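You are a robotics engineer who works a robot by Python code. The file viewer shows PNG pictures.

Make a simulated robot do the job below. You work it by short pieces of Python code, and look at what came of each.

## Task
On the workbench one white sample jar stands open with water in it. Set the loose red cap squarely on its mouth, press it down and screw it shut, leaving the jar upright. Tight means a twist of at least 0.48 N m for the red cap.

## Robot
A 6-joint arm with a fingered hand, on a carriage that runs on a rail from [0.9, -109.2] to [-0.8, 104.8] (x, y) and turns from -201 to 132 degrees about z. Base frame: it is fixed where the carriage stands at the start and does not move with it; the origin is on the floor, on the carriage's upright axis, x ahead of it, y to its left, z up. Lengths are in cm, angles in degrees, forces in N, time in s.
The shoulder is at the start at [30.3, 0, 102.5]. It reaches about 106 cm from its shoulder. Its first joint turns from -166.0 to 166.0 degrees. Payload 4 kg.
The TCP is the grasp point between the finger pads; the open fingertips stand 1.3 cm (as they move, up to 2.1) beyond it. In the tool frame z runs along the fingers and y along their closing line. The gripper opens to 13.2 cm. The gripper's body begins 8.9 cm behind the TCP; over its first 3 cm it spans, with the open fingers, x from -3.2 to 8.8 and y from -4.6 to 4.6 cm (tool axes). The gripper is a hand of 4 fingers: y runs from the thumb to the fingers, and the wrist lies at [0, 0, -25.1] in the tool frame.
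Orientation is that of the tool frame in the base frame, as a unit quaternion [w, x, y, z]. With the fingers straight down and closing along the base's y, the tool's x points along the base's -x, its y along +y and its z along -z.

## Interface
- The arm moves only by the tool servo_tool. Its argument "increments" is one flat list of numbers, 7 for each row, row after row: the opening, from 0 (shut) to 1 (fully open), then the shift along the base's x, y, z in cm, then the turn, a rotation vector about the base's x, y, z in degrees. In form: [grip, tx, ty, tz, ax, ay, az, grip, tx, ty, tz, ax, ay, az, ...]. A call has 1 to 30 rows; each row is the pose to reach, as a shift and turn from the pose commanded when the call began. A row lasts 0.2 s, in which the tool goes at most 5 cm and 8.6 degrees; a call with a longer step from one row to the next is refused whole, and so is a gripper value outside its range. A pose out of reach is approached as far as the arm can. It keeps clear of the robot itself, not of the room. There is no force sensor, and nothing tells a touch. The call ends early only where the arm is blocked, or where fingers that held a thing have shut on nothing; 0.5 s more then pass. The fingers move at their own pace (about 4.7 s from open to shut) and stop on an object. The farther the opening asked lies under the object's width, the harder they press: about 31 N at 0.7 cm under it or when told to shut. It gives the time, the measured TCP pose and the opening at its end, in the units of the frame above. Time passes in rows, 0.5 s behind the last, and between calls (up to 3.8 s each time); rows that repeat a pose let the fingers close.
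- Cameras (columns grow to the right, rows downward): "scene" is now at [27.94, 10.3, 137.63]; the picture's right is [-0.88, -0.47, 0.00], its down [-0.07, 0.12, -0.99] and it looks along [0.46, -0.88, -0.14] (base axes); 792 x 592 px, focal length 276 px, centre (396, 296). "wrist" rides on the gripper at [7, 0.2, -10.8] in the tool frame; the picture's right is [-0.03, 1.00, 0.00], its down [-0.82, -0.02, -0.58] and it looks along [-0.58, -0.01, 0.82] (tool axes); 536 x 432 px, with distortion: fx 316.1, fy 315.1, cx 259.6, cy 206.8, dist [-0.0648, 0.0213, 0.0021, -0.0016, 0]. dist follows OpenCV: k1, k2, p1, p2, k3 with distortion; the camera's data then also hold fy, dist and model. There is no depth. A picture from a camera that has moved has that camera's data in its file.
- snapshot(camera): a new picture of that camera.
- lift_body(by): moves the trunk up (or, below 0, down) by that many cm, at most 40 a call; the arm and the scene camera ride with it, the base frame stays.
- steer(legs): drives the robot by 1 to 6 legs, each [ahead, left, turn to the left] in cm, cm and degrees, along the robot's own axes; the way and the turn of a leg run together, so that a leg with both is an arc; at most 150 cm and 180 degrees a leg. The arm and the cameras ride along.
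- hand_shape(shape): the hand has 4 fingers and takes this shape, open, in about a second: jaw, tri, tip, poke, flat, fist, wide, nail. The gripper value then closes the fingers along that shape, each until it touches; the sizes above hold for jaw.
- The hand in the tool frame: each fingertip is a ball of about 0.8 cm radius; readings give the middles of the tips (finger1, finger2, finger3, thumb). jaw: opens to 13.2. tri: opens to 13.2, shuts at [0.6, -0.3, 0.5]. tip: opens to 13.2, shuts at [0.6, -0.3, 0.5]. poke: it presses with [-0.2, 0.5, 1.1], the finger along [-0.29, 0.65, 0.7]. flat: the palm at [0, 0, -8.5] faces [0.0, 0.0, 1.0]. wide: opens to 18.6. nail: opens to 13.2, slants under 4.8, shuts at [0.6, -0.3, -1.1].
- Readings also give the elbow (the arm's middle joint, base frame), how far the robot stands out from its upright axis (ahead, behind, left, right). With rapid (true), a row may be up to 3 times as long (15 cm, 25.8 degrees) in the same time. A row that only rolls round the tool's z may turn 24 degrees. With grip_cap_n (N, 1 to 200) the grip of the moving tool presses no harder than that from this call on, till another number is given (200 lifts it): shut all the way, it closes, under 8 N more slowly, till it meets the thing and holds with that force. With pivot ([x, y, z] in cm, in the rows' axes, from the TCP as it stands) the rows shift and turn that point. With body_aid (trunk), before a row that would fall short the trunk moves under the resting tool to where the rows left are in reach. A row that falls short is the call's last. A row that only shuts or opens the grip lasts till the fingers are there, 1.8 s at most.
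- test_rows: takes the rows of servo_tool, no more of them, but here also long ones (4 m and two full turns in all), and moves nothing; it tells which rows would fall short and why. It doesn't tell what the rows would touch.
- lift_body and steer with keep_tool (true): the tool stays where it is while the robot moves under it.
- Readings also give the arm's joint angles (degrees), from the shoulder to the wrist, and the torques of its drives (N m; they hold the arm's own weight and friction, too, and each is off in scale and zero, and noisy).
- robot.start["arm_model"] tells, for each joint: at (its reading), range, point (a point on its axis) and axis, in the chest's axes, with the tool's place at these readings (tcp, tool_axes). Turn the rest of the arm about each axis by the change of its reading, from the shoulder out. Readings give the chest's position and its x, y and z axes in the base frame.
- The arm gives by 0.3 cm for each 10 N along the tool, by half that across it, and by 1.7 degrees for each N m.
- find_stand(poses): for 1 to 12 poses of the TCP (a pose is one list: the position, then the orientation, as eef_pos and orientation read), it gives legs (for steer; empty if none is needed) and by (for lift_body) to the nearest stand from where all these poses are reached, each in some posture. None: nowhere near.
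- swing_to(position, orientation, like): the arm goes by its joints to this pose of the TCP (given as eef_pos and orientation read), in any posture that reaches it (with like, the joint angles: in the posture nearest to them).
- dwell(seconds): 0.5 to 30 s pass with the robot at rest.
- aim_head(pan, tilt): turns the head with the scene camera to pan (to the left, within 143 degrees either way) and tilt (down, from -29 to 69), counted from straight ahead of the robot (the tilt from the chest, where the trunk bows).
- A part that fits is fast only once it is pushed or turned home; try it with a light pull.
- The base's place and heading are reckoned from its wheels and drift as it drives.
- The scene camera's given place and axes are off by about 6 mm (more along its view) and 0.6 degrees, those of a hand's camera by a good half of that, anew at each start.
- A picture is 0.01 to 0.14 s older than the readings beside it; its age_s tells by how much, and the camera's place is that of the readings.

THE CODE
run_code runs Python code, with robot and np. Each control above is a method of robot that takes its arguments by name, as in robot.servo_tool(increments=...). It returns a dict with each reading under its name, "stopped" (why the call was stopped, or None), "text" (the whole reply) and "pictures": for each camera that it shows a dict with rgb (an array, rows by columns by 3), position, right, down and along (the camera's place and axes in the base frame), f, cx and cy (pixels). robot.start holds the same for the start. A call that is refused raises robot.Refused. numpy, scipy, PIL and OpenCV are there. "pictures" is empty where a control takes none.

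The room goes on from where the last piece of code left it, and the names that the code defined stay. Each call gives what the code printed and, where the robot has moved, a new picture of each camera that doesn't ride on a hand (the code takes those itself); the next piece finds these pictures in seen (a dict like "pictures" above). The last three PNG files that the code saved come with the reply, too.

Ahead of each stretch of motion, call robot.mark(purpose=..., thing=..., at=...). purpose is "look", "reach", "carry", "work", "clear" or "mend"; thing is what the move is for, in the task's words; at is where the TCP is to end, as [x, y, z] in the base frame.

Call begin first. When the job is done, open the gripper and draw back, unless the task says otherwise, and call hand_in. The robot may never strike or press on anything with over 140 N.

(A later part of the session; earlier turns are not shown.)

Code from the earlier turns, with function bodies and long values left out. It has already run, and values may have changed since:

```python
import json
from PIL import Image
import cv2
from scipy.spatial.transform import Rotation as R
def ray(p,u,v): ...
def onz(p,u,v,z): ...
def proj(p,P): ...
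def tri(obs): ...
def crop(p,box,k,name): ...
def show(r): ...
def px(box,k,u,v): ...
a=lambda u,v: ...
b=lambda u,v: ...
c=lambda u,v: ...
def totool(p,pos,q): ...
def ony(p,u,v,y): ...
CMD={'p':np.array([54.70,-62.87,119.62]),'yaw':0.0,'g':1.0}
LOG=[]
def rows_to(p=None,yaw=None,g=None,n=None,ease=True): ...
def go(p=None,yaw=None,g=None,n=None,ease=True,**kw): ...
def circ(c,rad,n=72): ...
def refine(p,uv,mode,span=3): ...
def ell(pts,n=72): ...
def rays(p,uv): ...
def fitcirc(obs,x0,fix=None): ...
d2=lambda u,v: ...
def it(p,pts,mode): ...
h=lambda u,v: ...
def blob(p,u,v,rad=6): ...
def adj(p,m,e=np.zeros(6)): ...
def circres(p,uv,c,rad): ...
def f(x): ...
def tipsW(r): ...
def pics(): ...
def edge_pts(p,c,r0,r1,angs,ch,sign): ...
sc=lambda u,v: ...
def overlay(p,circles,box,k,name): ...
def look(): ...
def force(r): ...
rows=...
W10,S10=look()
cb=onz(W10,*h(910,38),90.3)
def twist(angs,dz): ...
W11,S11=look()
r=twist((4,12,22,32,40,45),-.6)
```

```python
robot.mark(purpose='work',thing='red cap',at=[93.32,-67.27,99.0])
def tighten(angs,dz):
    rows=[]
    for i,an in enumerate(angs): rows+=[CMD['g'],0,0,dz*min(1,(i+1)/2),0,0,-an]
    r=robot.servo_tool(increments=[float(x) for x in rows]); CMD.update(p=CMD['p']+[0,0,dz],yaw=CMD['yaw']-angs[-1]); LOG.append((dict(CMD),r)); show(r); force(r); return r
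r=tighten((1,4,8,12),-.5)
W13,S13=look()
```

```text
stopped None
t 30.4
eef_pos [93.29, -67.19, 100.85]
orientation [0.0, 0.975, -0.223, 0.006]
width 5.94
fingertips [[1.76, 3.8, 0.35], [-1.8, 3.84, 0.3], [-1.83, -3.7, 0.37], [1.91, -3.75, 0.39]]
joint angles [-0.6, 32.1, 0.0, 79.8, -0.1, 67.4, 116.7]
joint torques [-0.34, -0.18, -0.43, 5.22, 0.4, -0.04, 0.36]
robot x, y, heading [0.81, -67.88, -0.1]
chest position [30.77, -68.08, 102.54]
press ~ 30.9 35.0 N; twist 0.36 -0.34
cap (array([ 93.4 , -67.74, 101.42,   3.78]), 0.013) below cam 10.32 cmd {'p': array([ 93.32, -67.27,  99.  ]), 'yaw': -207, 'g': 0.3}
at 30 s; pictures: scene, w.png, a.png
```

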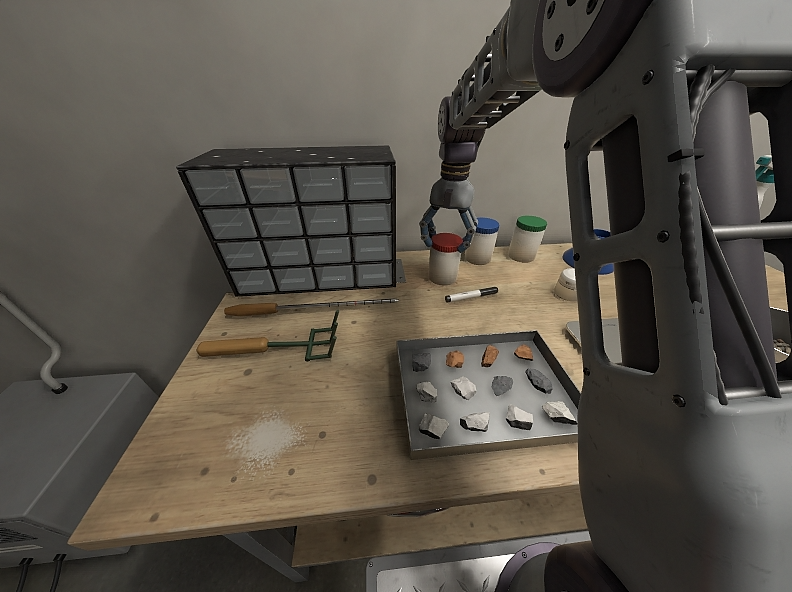

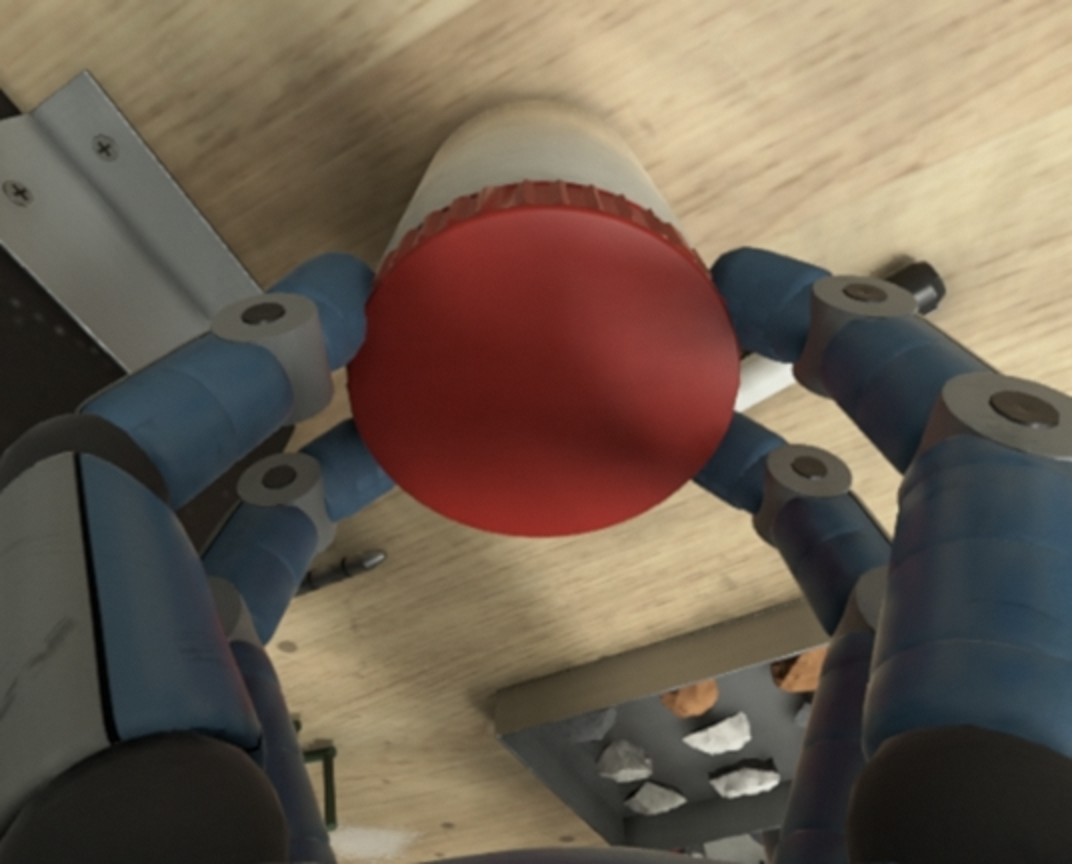

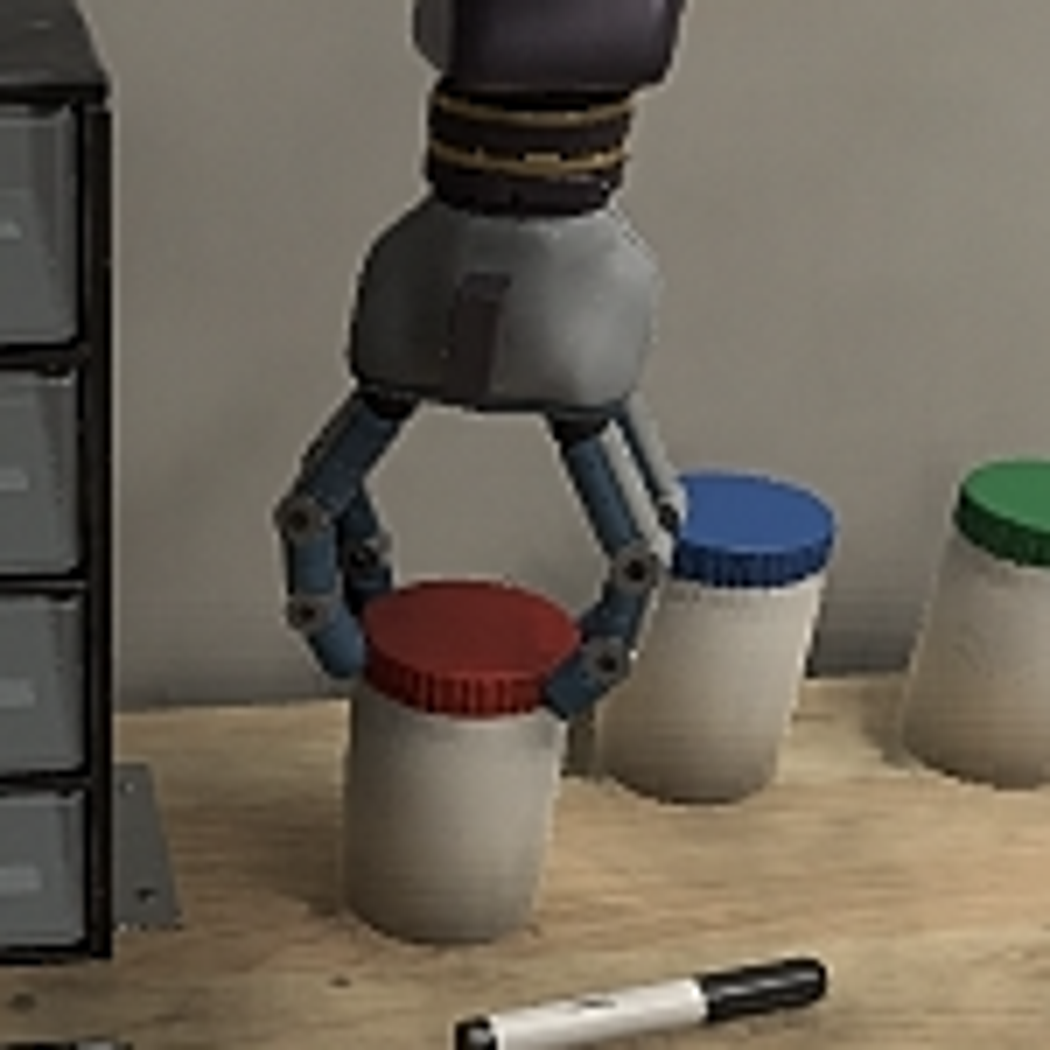

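```python
robot.mark(purpose='work',thing='red cap',at=[93.32,-67.27,99.0])
r=tighten((3,6,9,12),0)
W14,S14=look()
```

```text
stopped None
t 31.5
eef_pos [93.29, -67.15, 100.84]
orientation [0.001, 0.945, -0.326, 0.007]
width 5.94
fingertips [[1.72, 3.86, 0.41], [-1.8, 3.84, 0.3], [-1.83, -3.7, 0.37], [1.91, -3.75, 0.39]]
joint angles [-0.8, 32.2, 0.0, 79.7, -0.5, 67.5, 129.1]
joint torques [-0.16, 0.27, -0.29, 4.76, 0.39, -0.06, 0.33]
robot x, y, heading [0.81, -67.88, -0.1]
chest position [30.77, -68.08, 102.54]
press ~ 31.6 33.8 N; twist 0.33 -0.16
cap (array([ 93.31, -67.52, 101.39,   3.78]), 0.014) below cam 10.32 cmd {'p': array([ 93.32, -67.27,  99.  ]), 'yaw': -219, 'g': 0.3}
at 31 s; pictures: scene, w.png, a.png
```

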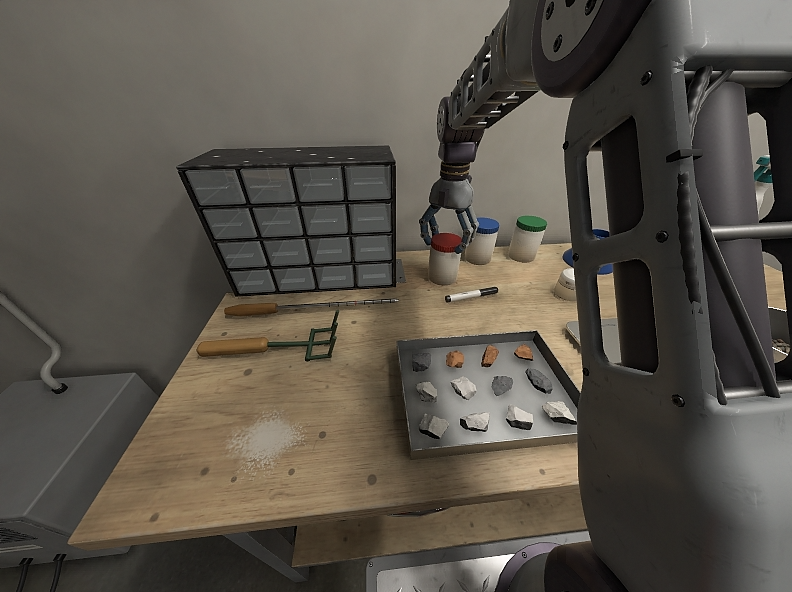

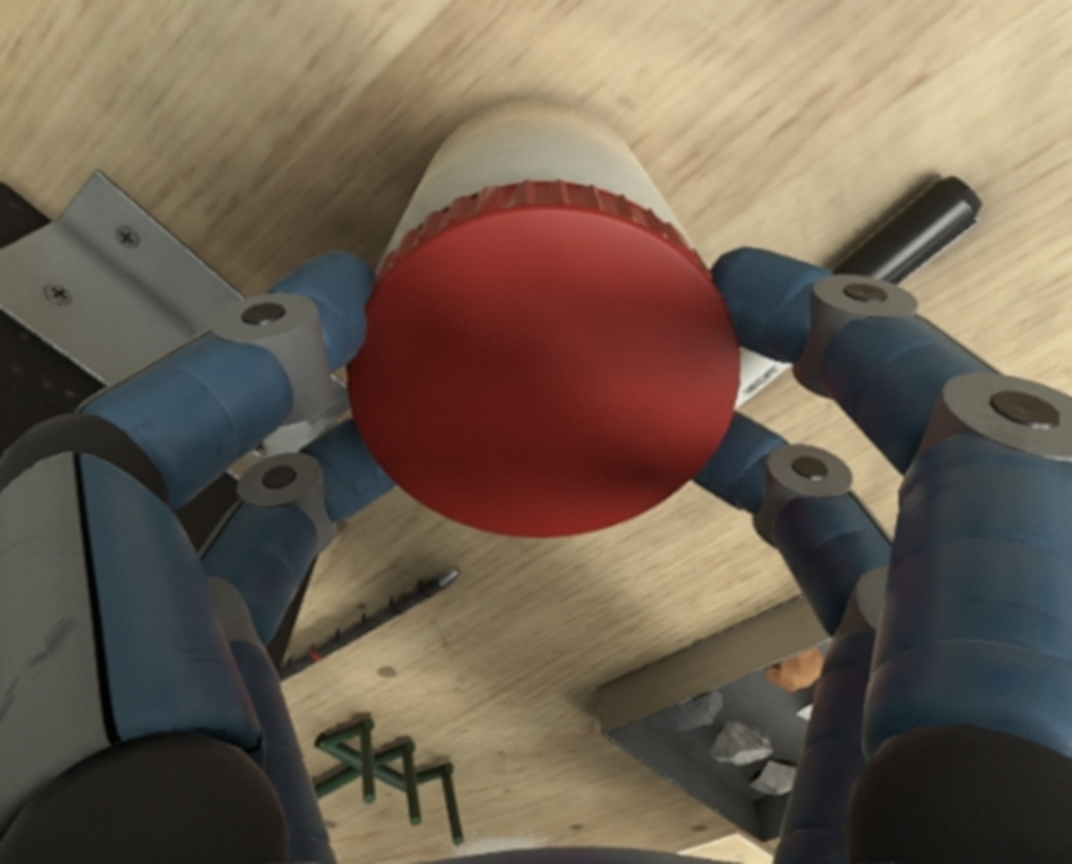

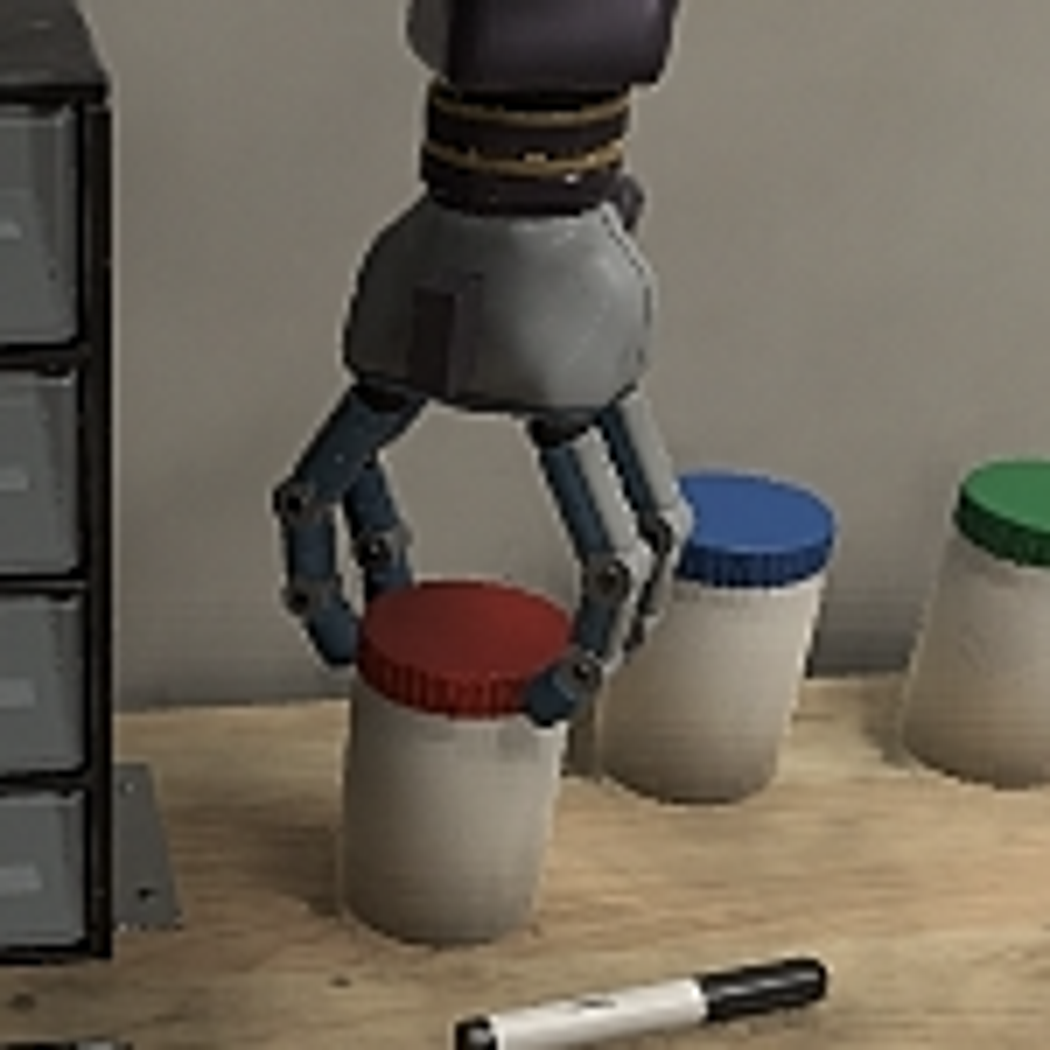

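```python
robot.mark(purpose='work',thing='red cap',at=[93.32,-67.27,100.7])
r=go((93.32,-67.27,98.1),g=0.0,n=4,ease=False); show(r); force(r)
W15,S15=look()
```

```text
stopped None
t 32.5
eef_pos [93.36, -67.14, 100.84]
orientation [0.001, 0.946, -0.325, 0.008]
width 5.94
fingertips [[1.72, 3.86, 0.41], [-1.8, 3.84, 0.3], [-1.83, -3.7, 0.37], [1.91, -3.75, 0.39]]
joint angles [-0.8, 32.2, 0.0, 79.9, -0.4, 67.1, 129.1]
joint torques [0.0, 7.14, -0.37, 9.81, 0.34, -0.3, 0.36]
robot x, y, heading [0.81, -67.88, -0.1]
chest position [30.73, -67.98, 102.51]
press ~ 42.6 46.8 N; twist 0.36 0.0
cap (array([ 93.29, -67.49, 101.35,   3.78]), 0.036) below cam 10.37 cmd {'p': array([ 93.32, -67.27,  98.1 ]), 'yaw': -219, 'g': 0.0}
at 33 s; pictures: scene, w.png, a.png
```

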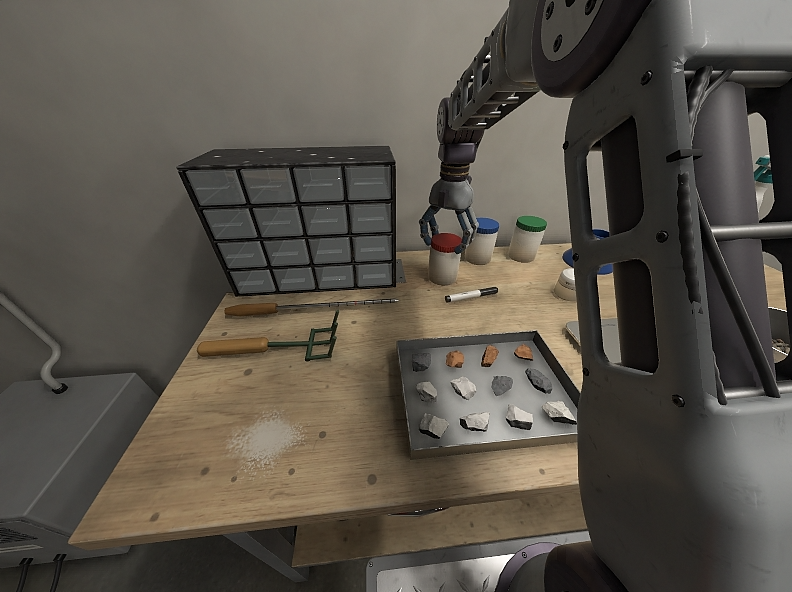

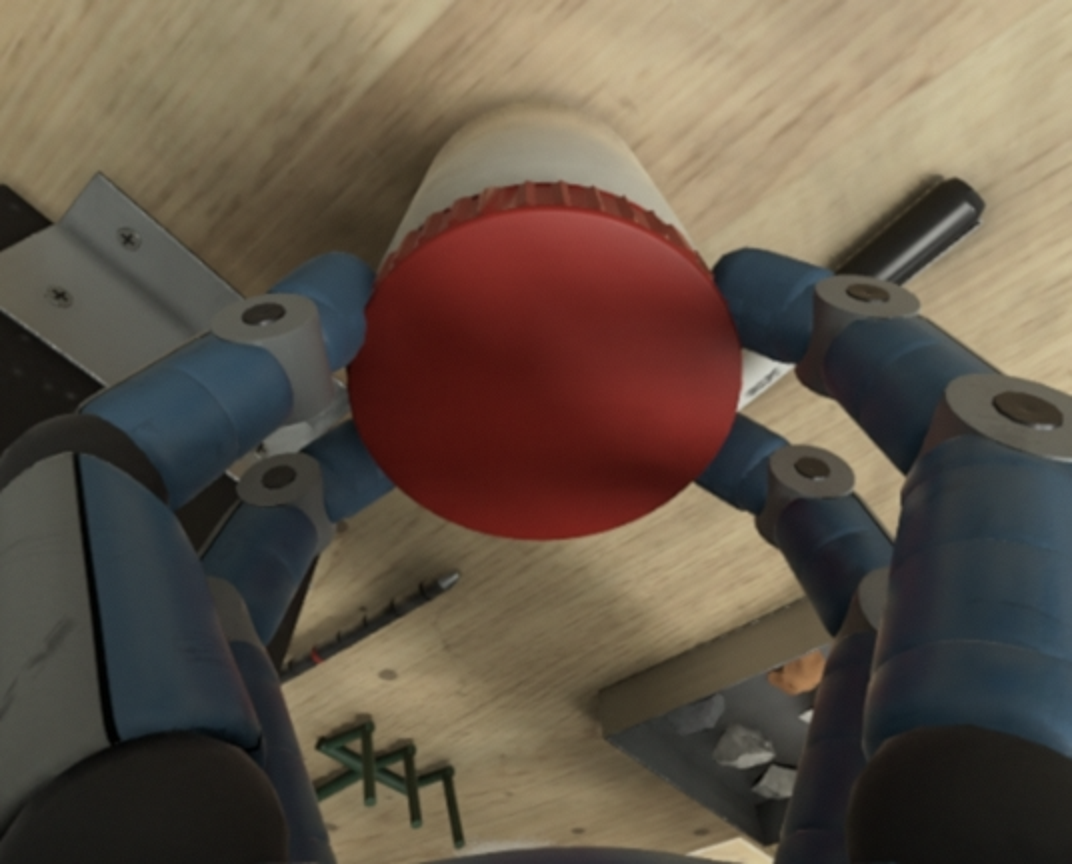

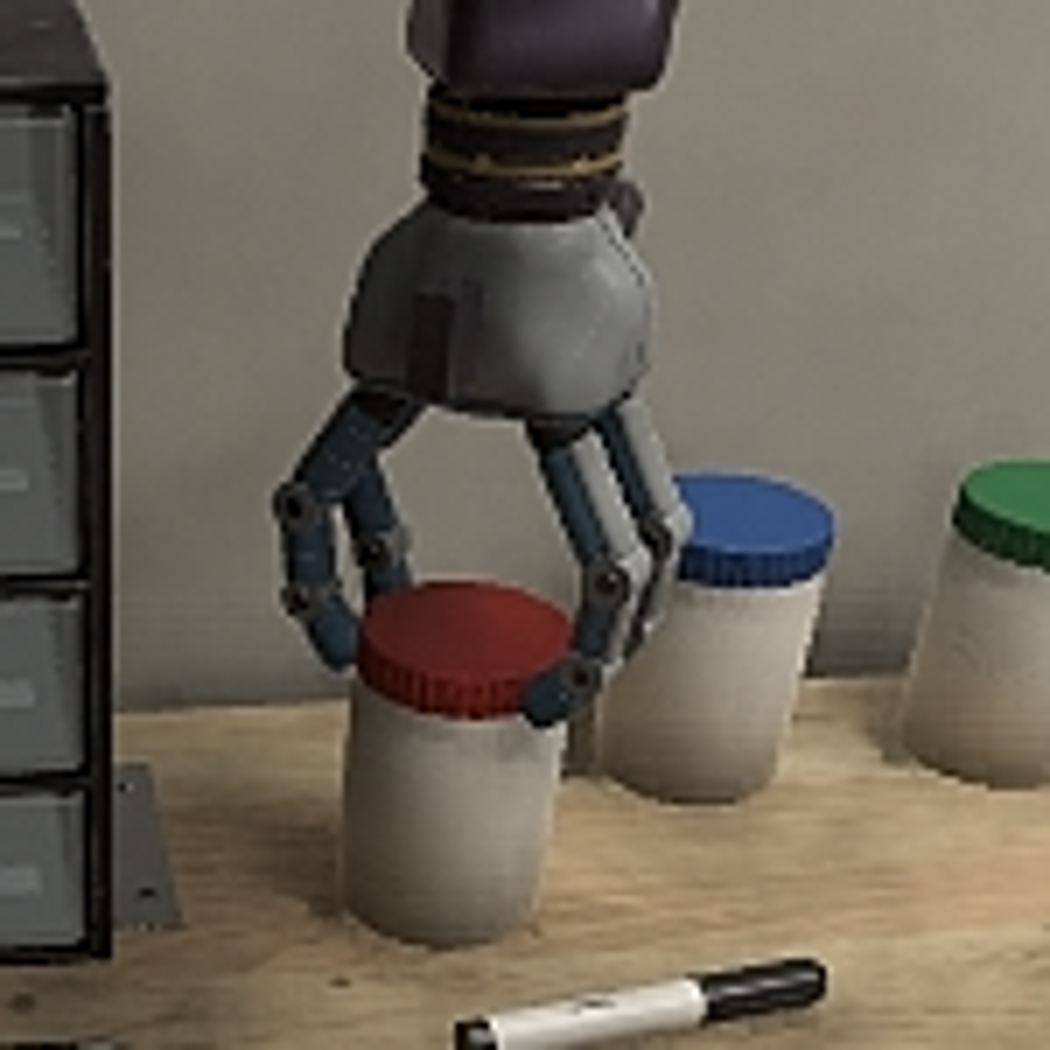

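```python
robot.mark(purpose='work',thing='red cap',at=[93.32,-67.27,100.7])
rows=[]
for dz,an in ((-.3,0),(-.6,0),(-.85,.5),(-.95,2),(-.95,4.5),(-.95,7),(-.95,9.5),(-.95,12)): rows+=[0.,0.,0.,dz,0.,0.,-an]
r=robot.servo_tool(increments=rows); CMD.update(p=CMD['p']+[0,0,-.95],yaw=CMD['yaw']-12); LOG.append((dict(CMD),r)); show(r); force(r)
W16,S16=look()
```

```text
stopped stopped in row 5: the arm was blocked; the commanded pose is now the measured one
t 33.9
eef_pos [93.69, -67.17, 100.98]
orientation [-0.004, 0.943, -0.331, 0.011]
width 5.98
fingertips [[1.72, 3.86, 0.41], [-1.8, 3.84, 0.3], [-1.83, -3.7, 0.37], [1.91, -3.75, 0.39]]
joint angles [-0.7, 32.0, 0.0, 79.8, -0.2, 67.0, 129.6]
joint torques [-0.25, -13.51, -0.45, -4.01, 0.12, 0.41, 0.07]
robot x, y, heading [0.81, -67.88, -0.1]
chest position [30.84, -68.02, 102.4]
press ~ 9.5 11.3 N; twist 0.07 -0.25
cap (array([ 93.5 , -67.64, 101.44,   3.78]), 0.022) below cam 10.4 cmd {'p': array([ 93.32, -67.27,  97.15]), 'yaw': -231, 'g': 0.0}
at 34 s; pictures: scene, w.png, a.png
```

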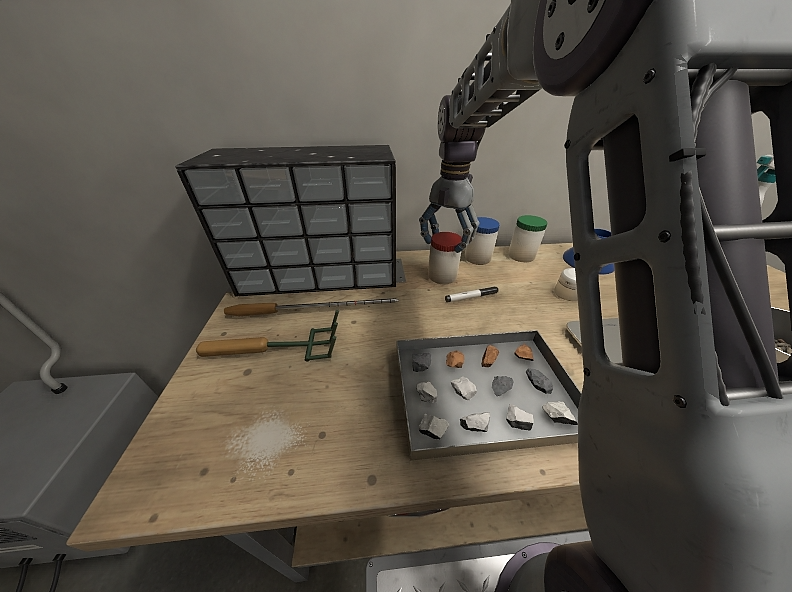

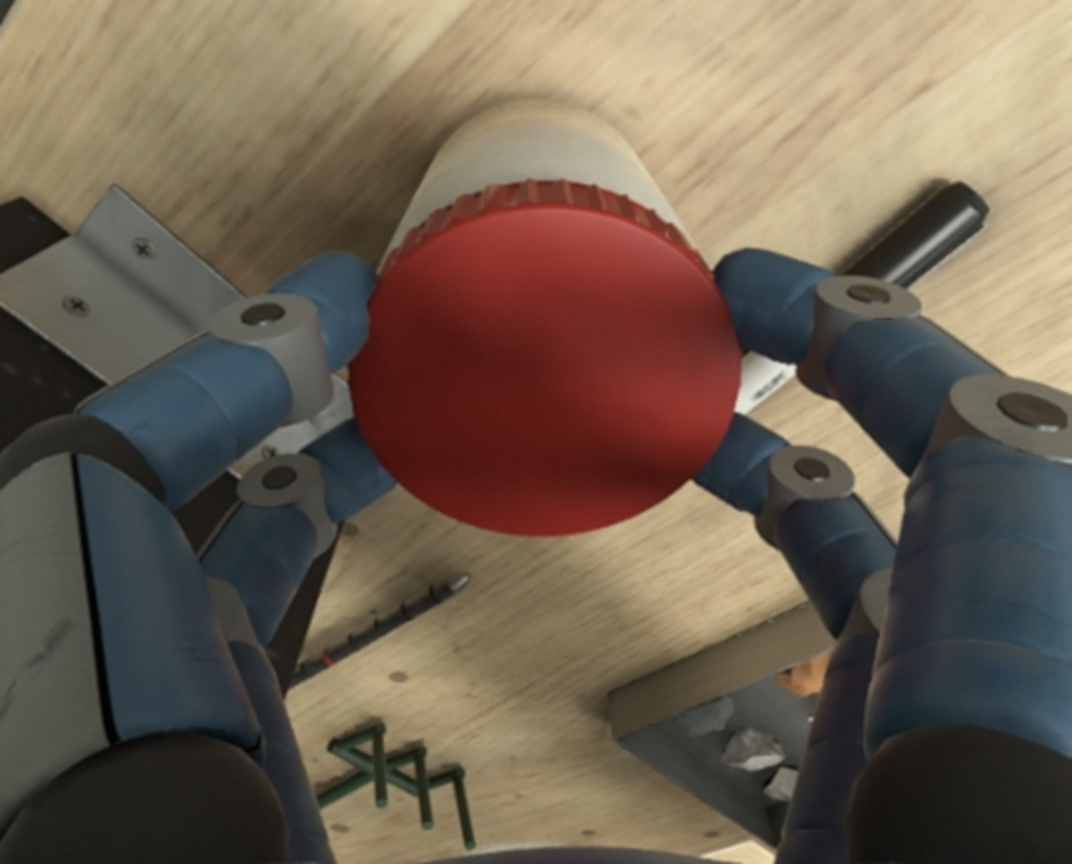

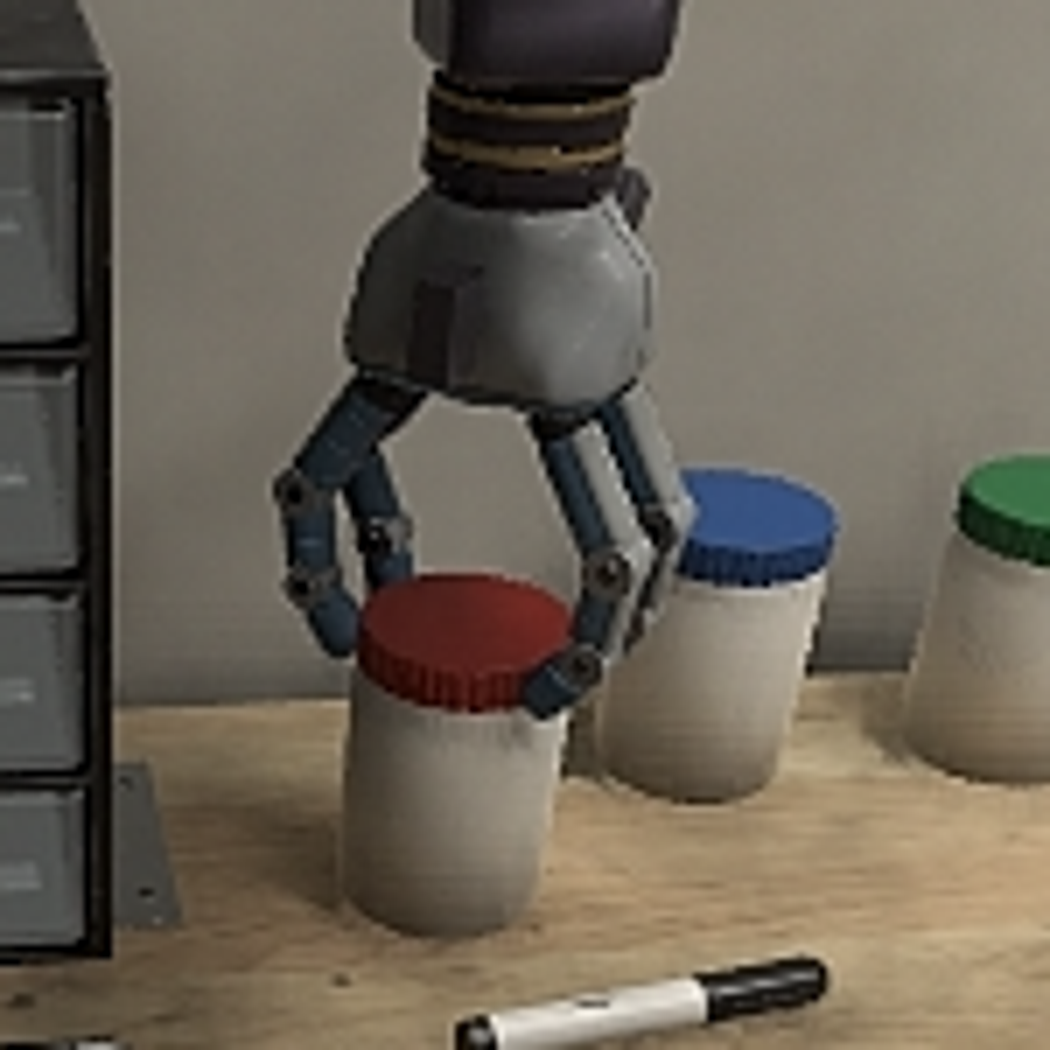

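```python
print(r['text'])
import re
def cmdtips():
    acc=[]
    for k in range(10):
        d=k*0.01
        t=robot.test_rows(increments=[0.,d,d,d,0,0,0])['text']
        acc.append(np.array(json.loads(t.split('(base frame): ')[1].split('\n')[0]))-d)
    return np.mean(acc,0)
T=cmdtips(); print(T, T.mean(0)); print('measured',tipsW(r).round(2),tipsW(r).mean(0))
for c_,r_ in LOG[5:]:
    qq=r_['orientation']; print(c_['p'],r_['eef_pos'],r_['elbow'],R.from_quat([qq[1],qq[2],qq[3],qq[0]]).as_matrix()[:,2].round(4),r_['joint torques'])
A=np.concatenate([cv2.resize(S['rgb'][215:295,415:480],None,fx=7,fy=7,interpolation=cv2.INTER_CUBIC) for S in (S11,S14,pics()[1])],1); Image.fromarray(A).save('a.png')
W17=pics()[0]; crop(W17,(0,0,536,432),2,'w.png'); print(W16['position'],W17['position'])
```

```text
t: 33.9
eef_pos: [93.69, -67.17, 100.98]
orientation: [-0.004, 0.943, -0.331, 0.011]
width: 5.98
shape: jaw
fingertips: [[1.72, 3.86, 0.41], [-1.8, 3.84, 0.3], [-1.83, -3.7, 0.37], [1.91, -3.75, 0.39]]
joint angles: [-0.7, 32.0, 0.0, 79.8, -0.2, 67.0, 129.6]
joint torques: [-0.25, -13.51, -0.45, -4.01, 0.12, 0.41, 0.07]
elbow: [56.66, -67.8, 136.28]
joints allow a turn about the tool's z of: [40.0, -300.0]
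trunk travel left (down, up): [-34.0, 28.8]
robot x, y, heading: [0.81, -67.88, -0.1]
stands out: [100.8, 30.0, 196.0, 64.2]
chest position: [30.84, -68.02, 102.4]
chest axes: [[1.0, 0.0028, 0.0003], [-0.0028, 1.0, 0.0], [-0.0003, 0.0, 1.0]]
head pan, tilt: [-6.1, 38.0]
stopped in row 5: the arm was blocked; the commanded pose is now the measured one
[[ 92.525 -71.315 100.055]
 [ 89.795 -68.965  99.995]
 [ 94.535 -63.145 100.075]
 [ 97.405 -65.485 100.145]] [ 93.565  -67.2275 100.0675]
measured [[ 92.63 -71.26 100.54]
 [ 89.89 -69.04 100.59]
 [ 94.58 -63.14 100.63]
 [ 97.53 -65.44 100.68]] [ 93.65955411 -67.21869205 100.6116732 ]
[ 93.2  -67.27 102.9 ] [93.07, -67.13, 103.03] [56.22, -67.53, 136.84] [ 0.0013 -0.0015 -1.    ] [-0.02, -18.96, -0.33, -8.48, -0.05, -0.05, 0.04]
[ 93.32 -67.27 101.5 ] [93.16, -67.08, 101.54] [56.63, -67.59, 136.3] [ 0.0013 -0.0015 -1.    ] [0.12, -19.43, -0.42, -8.46, -0.08, -0.12, 0.03]
[ 93.32 -67.27 101.  ] [93.23, -67.15, 101.41] [57.17, -67.78, 136.15] [ 0.0015  0.0013 -1.    ] [0.53, -16.08, -0.46, -6.39, -0.28, 0.04, 0.01]
[ 93.32 -67.27 100.5 ] [93.24, -67.12, 101.1] [57.17, -67.78, 136.15] [ 0.0036 -0.0026 -1.    ] [-0.01, -11.58, -0.36, -4.29, 0.09, -0.4, 0.07]
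[ 93.32 -67.27 100.1 ] [93.18, -67.31, 101.09] [56.68, -67.55, 136.02] [ 6.3e-03 -4.0e-04 -1.0e+00] [-0.03, -9.86, -0.35, -2.93, -0.04, -0.45, 0.08]
[ 93.32 -67.27  99.5 ] [93.24, -67.35, 100.9] [57.06, -67.73, 136.16] [ 0.0057 -0.0027 -1.    ] [0.36, -4.73, -0.28, 1.16, 0.2, 0.01, 0.25]
[ 93.32 -67.27  99.  ] [93.29, -67.19, 100.85] [56.82, -67.71, 136.21] [ 0.0117 -0.0027 -0.9999] [-0.34, -0.18, -0.43, 5.22, 0.4, -0.04, 0.36]
[ 93.32 -67.27  99.  ] [93.29, -67.15, 100.84] [56.37, -67.63, 136.07] [ 0.0126 -0.0065 -0.9999] [-0.16, 0.27, -0.29, 4.76, 0.39, -0.06, 0.33]
[ 93.32 -67.27  98.1 ] [93.36, -67.14, 100.84] [56.37, -67.63, 136.07] [ 0.0145 -0.0071 -0.9999] [0.0, 7.14, -0.37, 9.81, 0.34, -0.3, 0.36]
[ 93.32 -67.27  97.15] [93.69, -67.17, 100.98] [56.66, -67.8, 136.28] [ 2.340e-02  3.000e-04 -9.997e-01] [-0.25, -13.51, -0.45, -4.01, 0.12, 0.41, 0.07]
[ 98.81 -71.68 111.84] [ 98.81 -71.68 111.84]
at 34 s; pictures: scene, a.png, w.png
```

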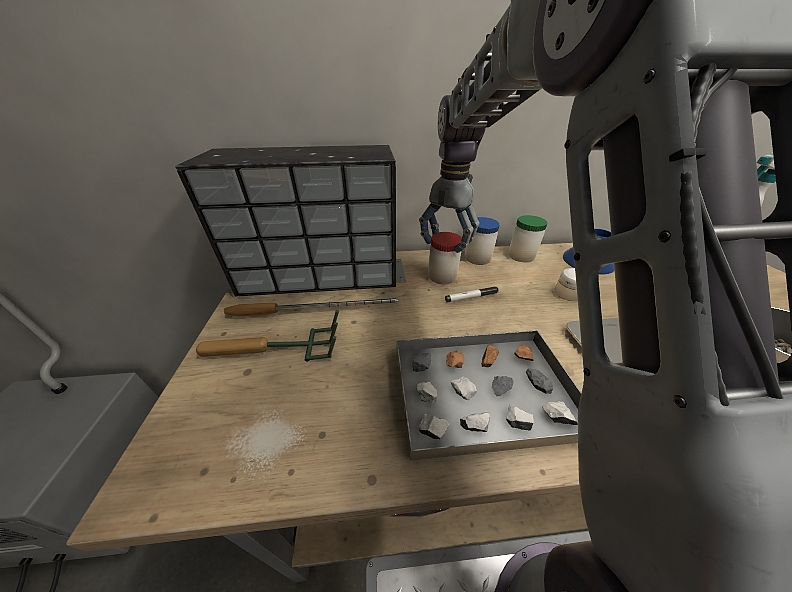

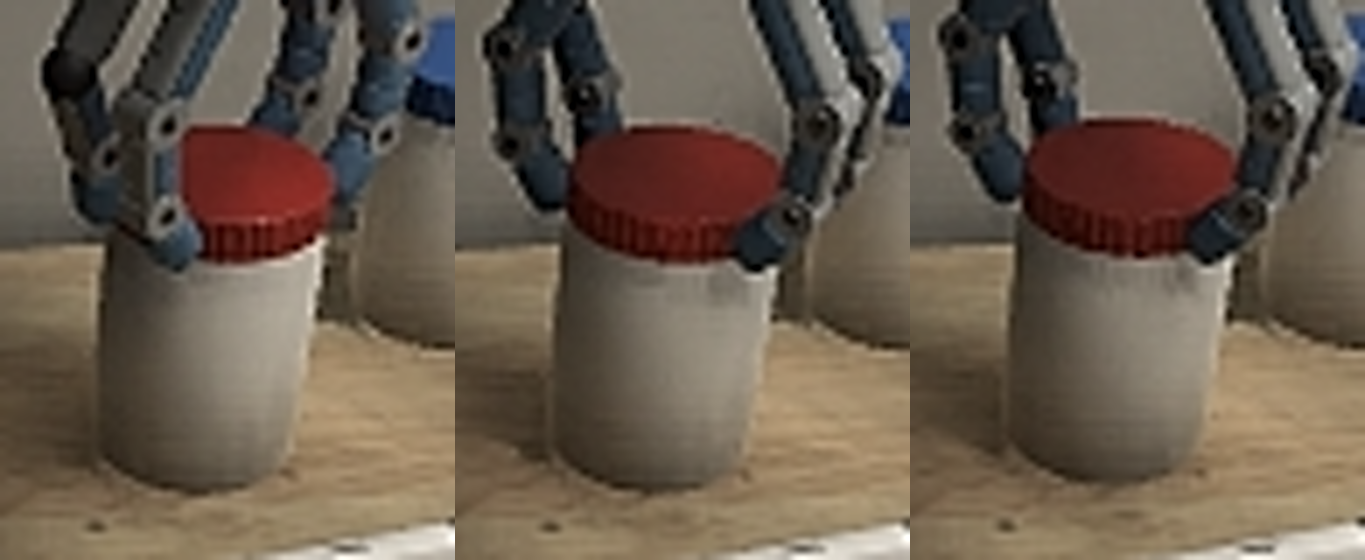

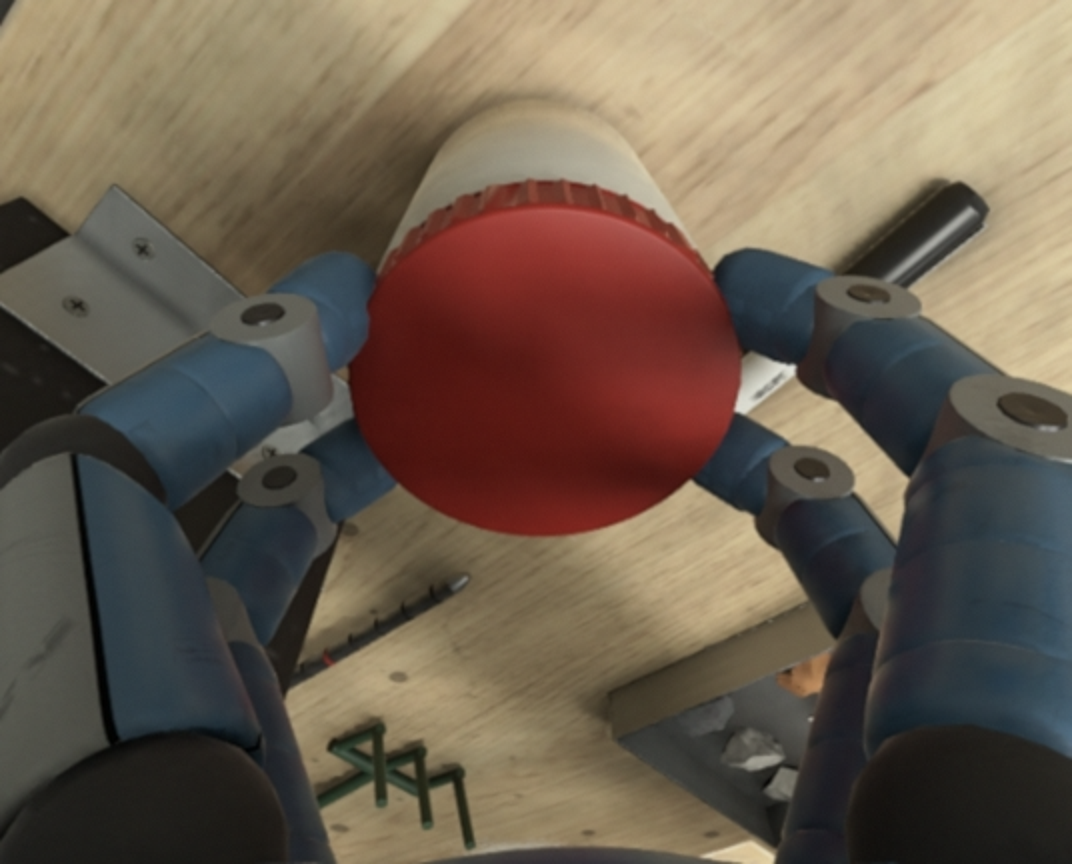

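```python
F=np.array(r['fingertips']); Rc,_=R.align_vectors(T-T.mean(0),F-F.mean(0)); pc=T.mean(0)-Rc.apply(F.mean(0)); zc=Rc.as_matrix()[:,2]; print(pc,zc)
ax=np.degrees(np.cross(zc,[-0.004,0.002,-1.])); print(ax); assert np.linalg.norm(ax)<2.5
robot.mark(purpose='work',thing='red cap',at=[93.65,-67.2,100.8])
D=97.98-pc[2]; rows=[]
for fr,tl,an in ((.15,.5,0),(.4,1,0),(.65,1,0),(.85,1,0),(1,1,.5),(1,1,2.5),(1,1,5),(1,1,7.5),(1,1,10)):
    rv=np.degrees((R.from_rotvec([0,0,-np.radians(an)])*R.from_rotvec(np.radians(ax*tl))).as_rotvec())
    rows+=[0.,0.05*tl,0.,D*fr,*rv]
r=robot.servo_tool(increments=[float(x) for x in rows]); CMD.update(p=pc+[.05,0,D],yaw=-229.5); LOG.append((dict(CMD),r)); show(r); force(r)
W18,S18=look()
```

```text
[ 93.5910071  -67.17481104 100.43561683] [ 0.0366304  -0.01152686 -0.9992624 ]
[7.74947735e-01 2.32778117e+00 1.55577140e-03]
stopped None
t 36.0
eef_pos [93.69, -67.26, 100.72]
orientation [-0.004, 0.914, -0.405, 0.0]
width 5.94
fingertips [[1.81, 3.87, 0.26], [-1.92, 3.84, 0.32], [-1.82, -3.64, 0.33], [1.89, -3.61, 0.31]]
joint angles [-0.4, 33.3, 0.0, 78.2, 0.4, 68.4, 138.3]
joint torques [0.38, 8.56, -0.36, 10.7, 0.36, -0.19, 0.5]
robot x, y, heading [0.81, -67.88, -0.1]
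chest position [30.71, -68.05, 102.62]
press ~ 44.9 49.1 N; twist 0.5 0.38
cap (array([ 93.64, -67.59, 101.15,   3.78]), 0.049) below cam 10.22 cmd {'p': array([ 93.6410071 , -67.17481104,  97.98      ]), 'yaw': -229.5, 'g': 0.0}
at 36 s; pictures: scene, w.png, a.png
```

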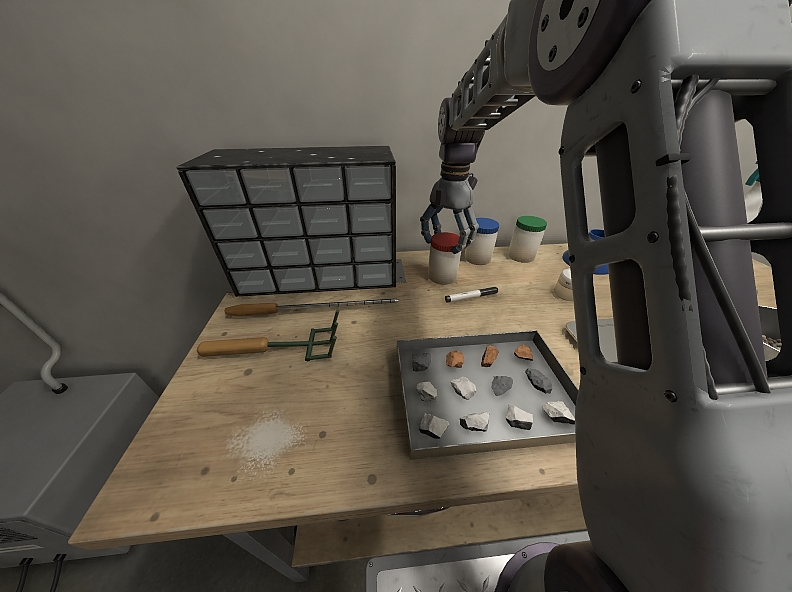

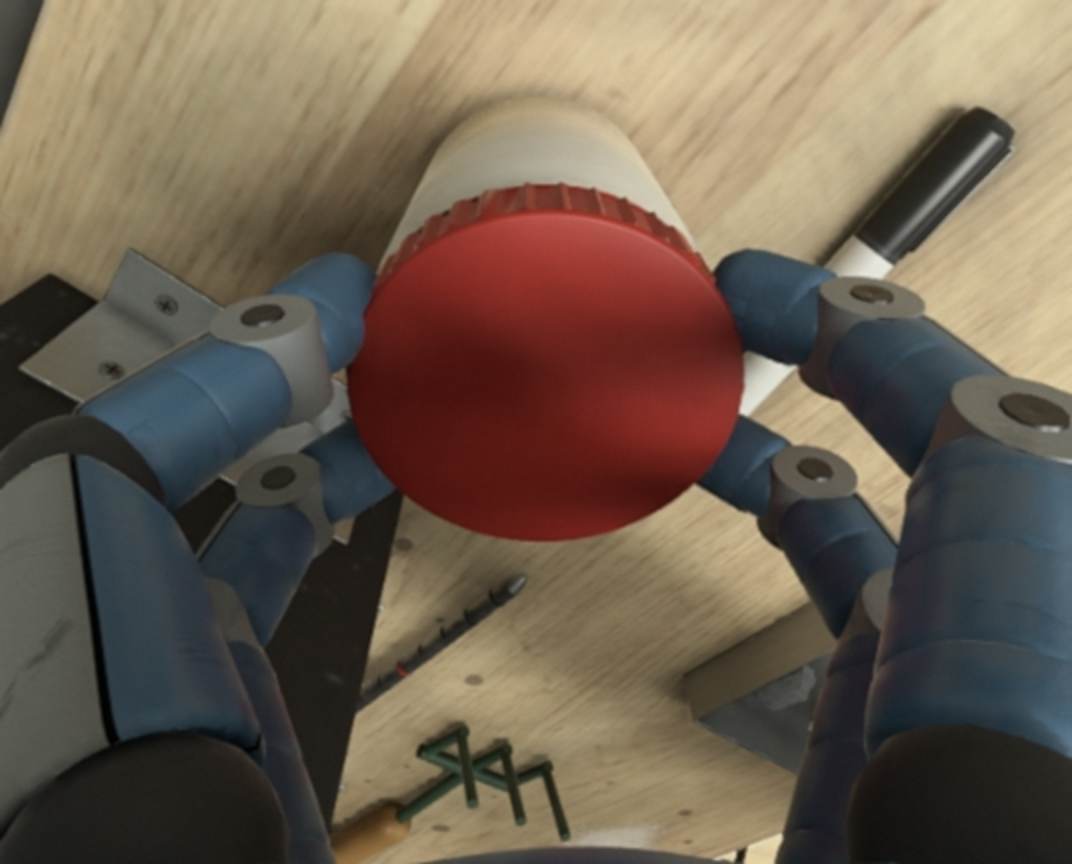

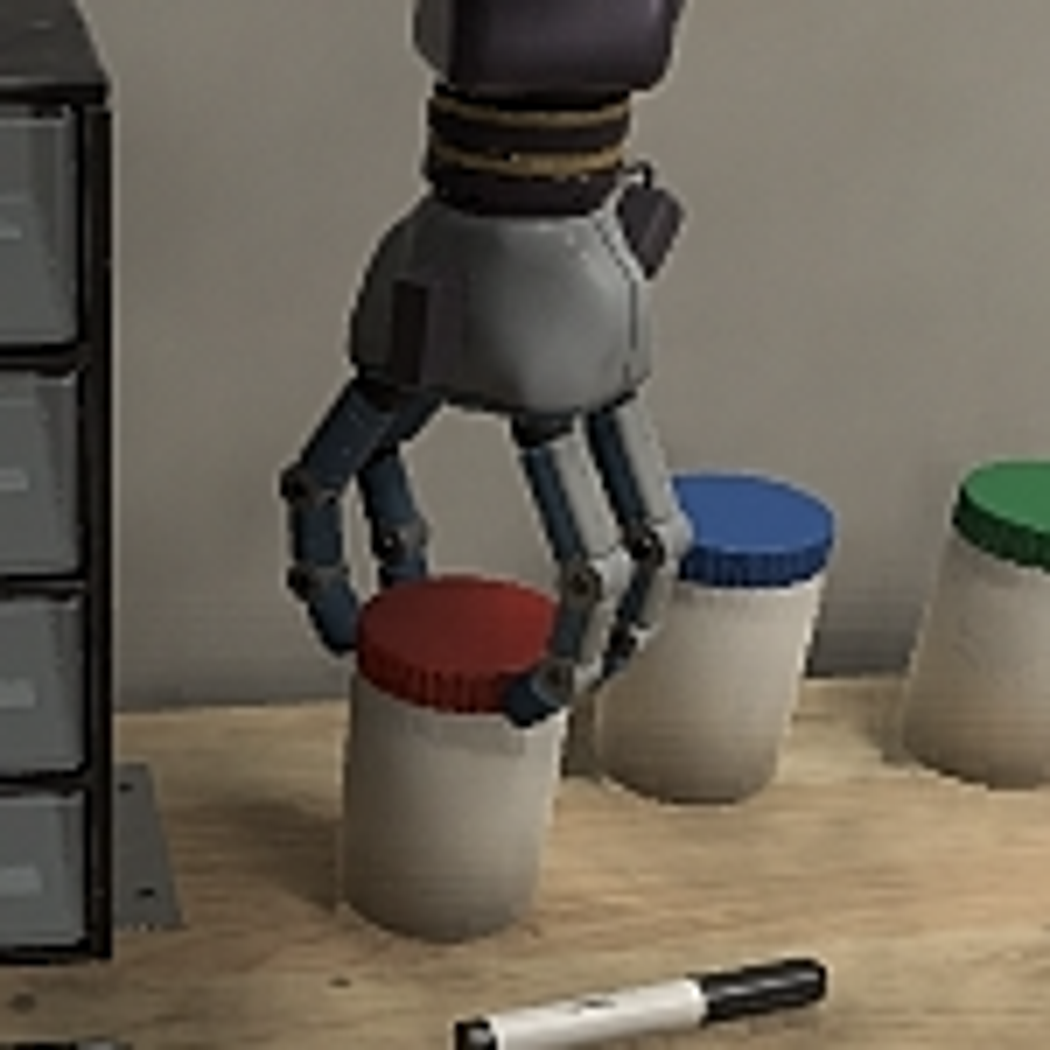

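```python
robot.mark(purpose='work',thing='red cap',at=[93.65,-67.2,100.7])
r=tighten((1.5,3.5,5.5,7,8),-.4)
W19,S19=look()
```

```text
stopped None
t 37.4
eef_pos [93.82, -67.19, 100.7]
orientation [-0.003, 0.884, -0.467, -0.001]
width 5.96
fingertips [[1.81, 3.87, 0.26], [-1.8, 3.78, 0.3], [-1.82, -3.64, 0.33], [1.9, -3.76, 0.33]]
joint angles [-0.4, 33.4, 0.0, 78.2, 0.5, 68.4, 146.1]
joint torques [-0.45, 12.32, -0.37, 13.16, 0.66, -0.66, 0.51]
robot x, y, heading [0.81, -67.88, -0.1]
chest position [30.69, -68.06, 102.63]
press ~ 50.9 55.4 N; twist 0.51 -0.45
cap (array([ 93.65, -67.52, 101.03,   3.78]), 0.069) below cam 10.29 cmd {'p': array([ 93.6410071 , -67.17481104,  97.58      ]), 'yaw': -237.5, 'g': 0.0}
at 37 s; pictures: scene, w.png, a.png
```

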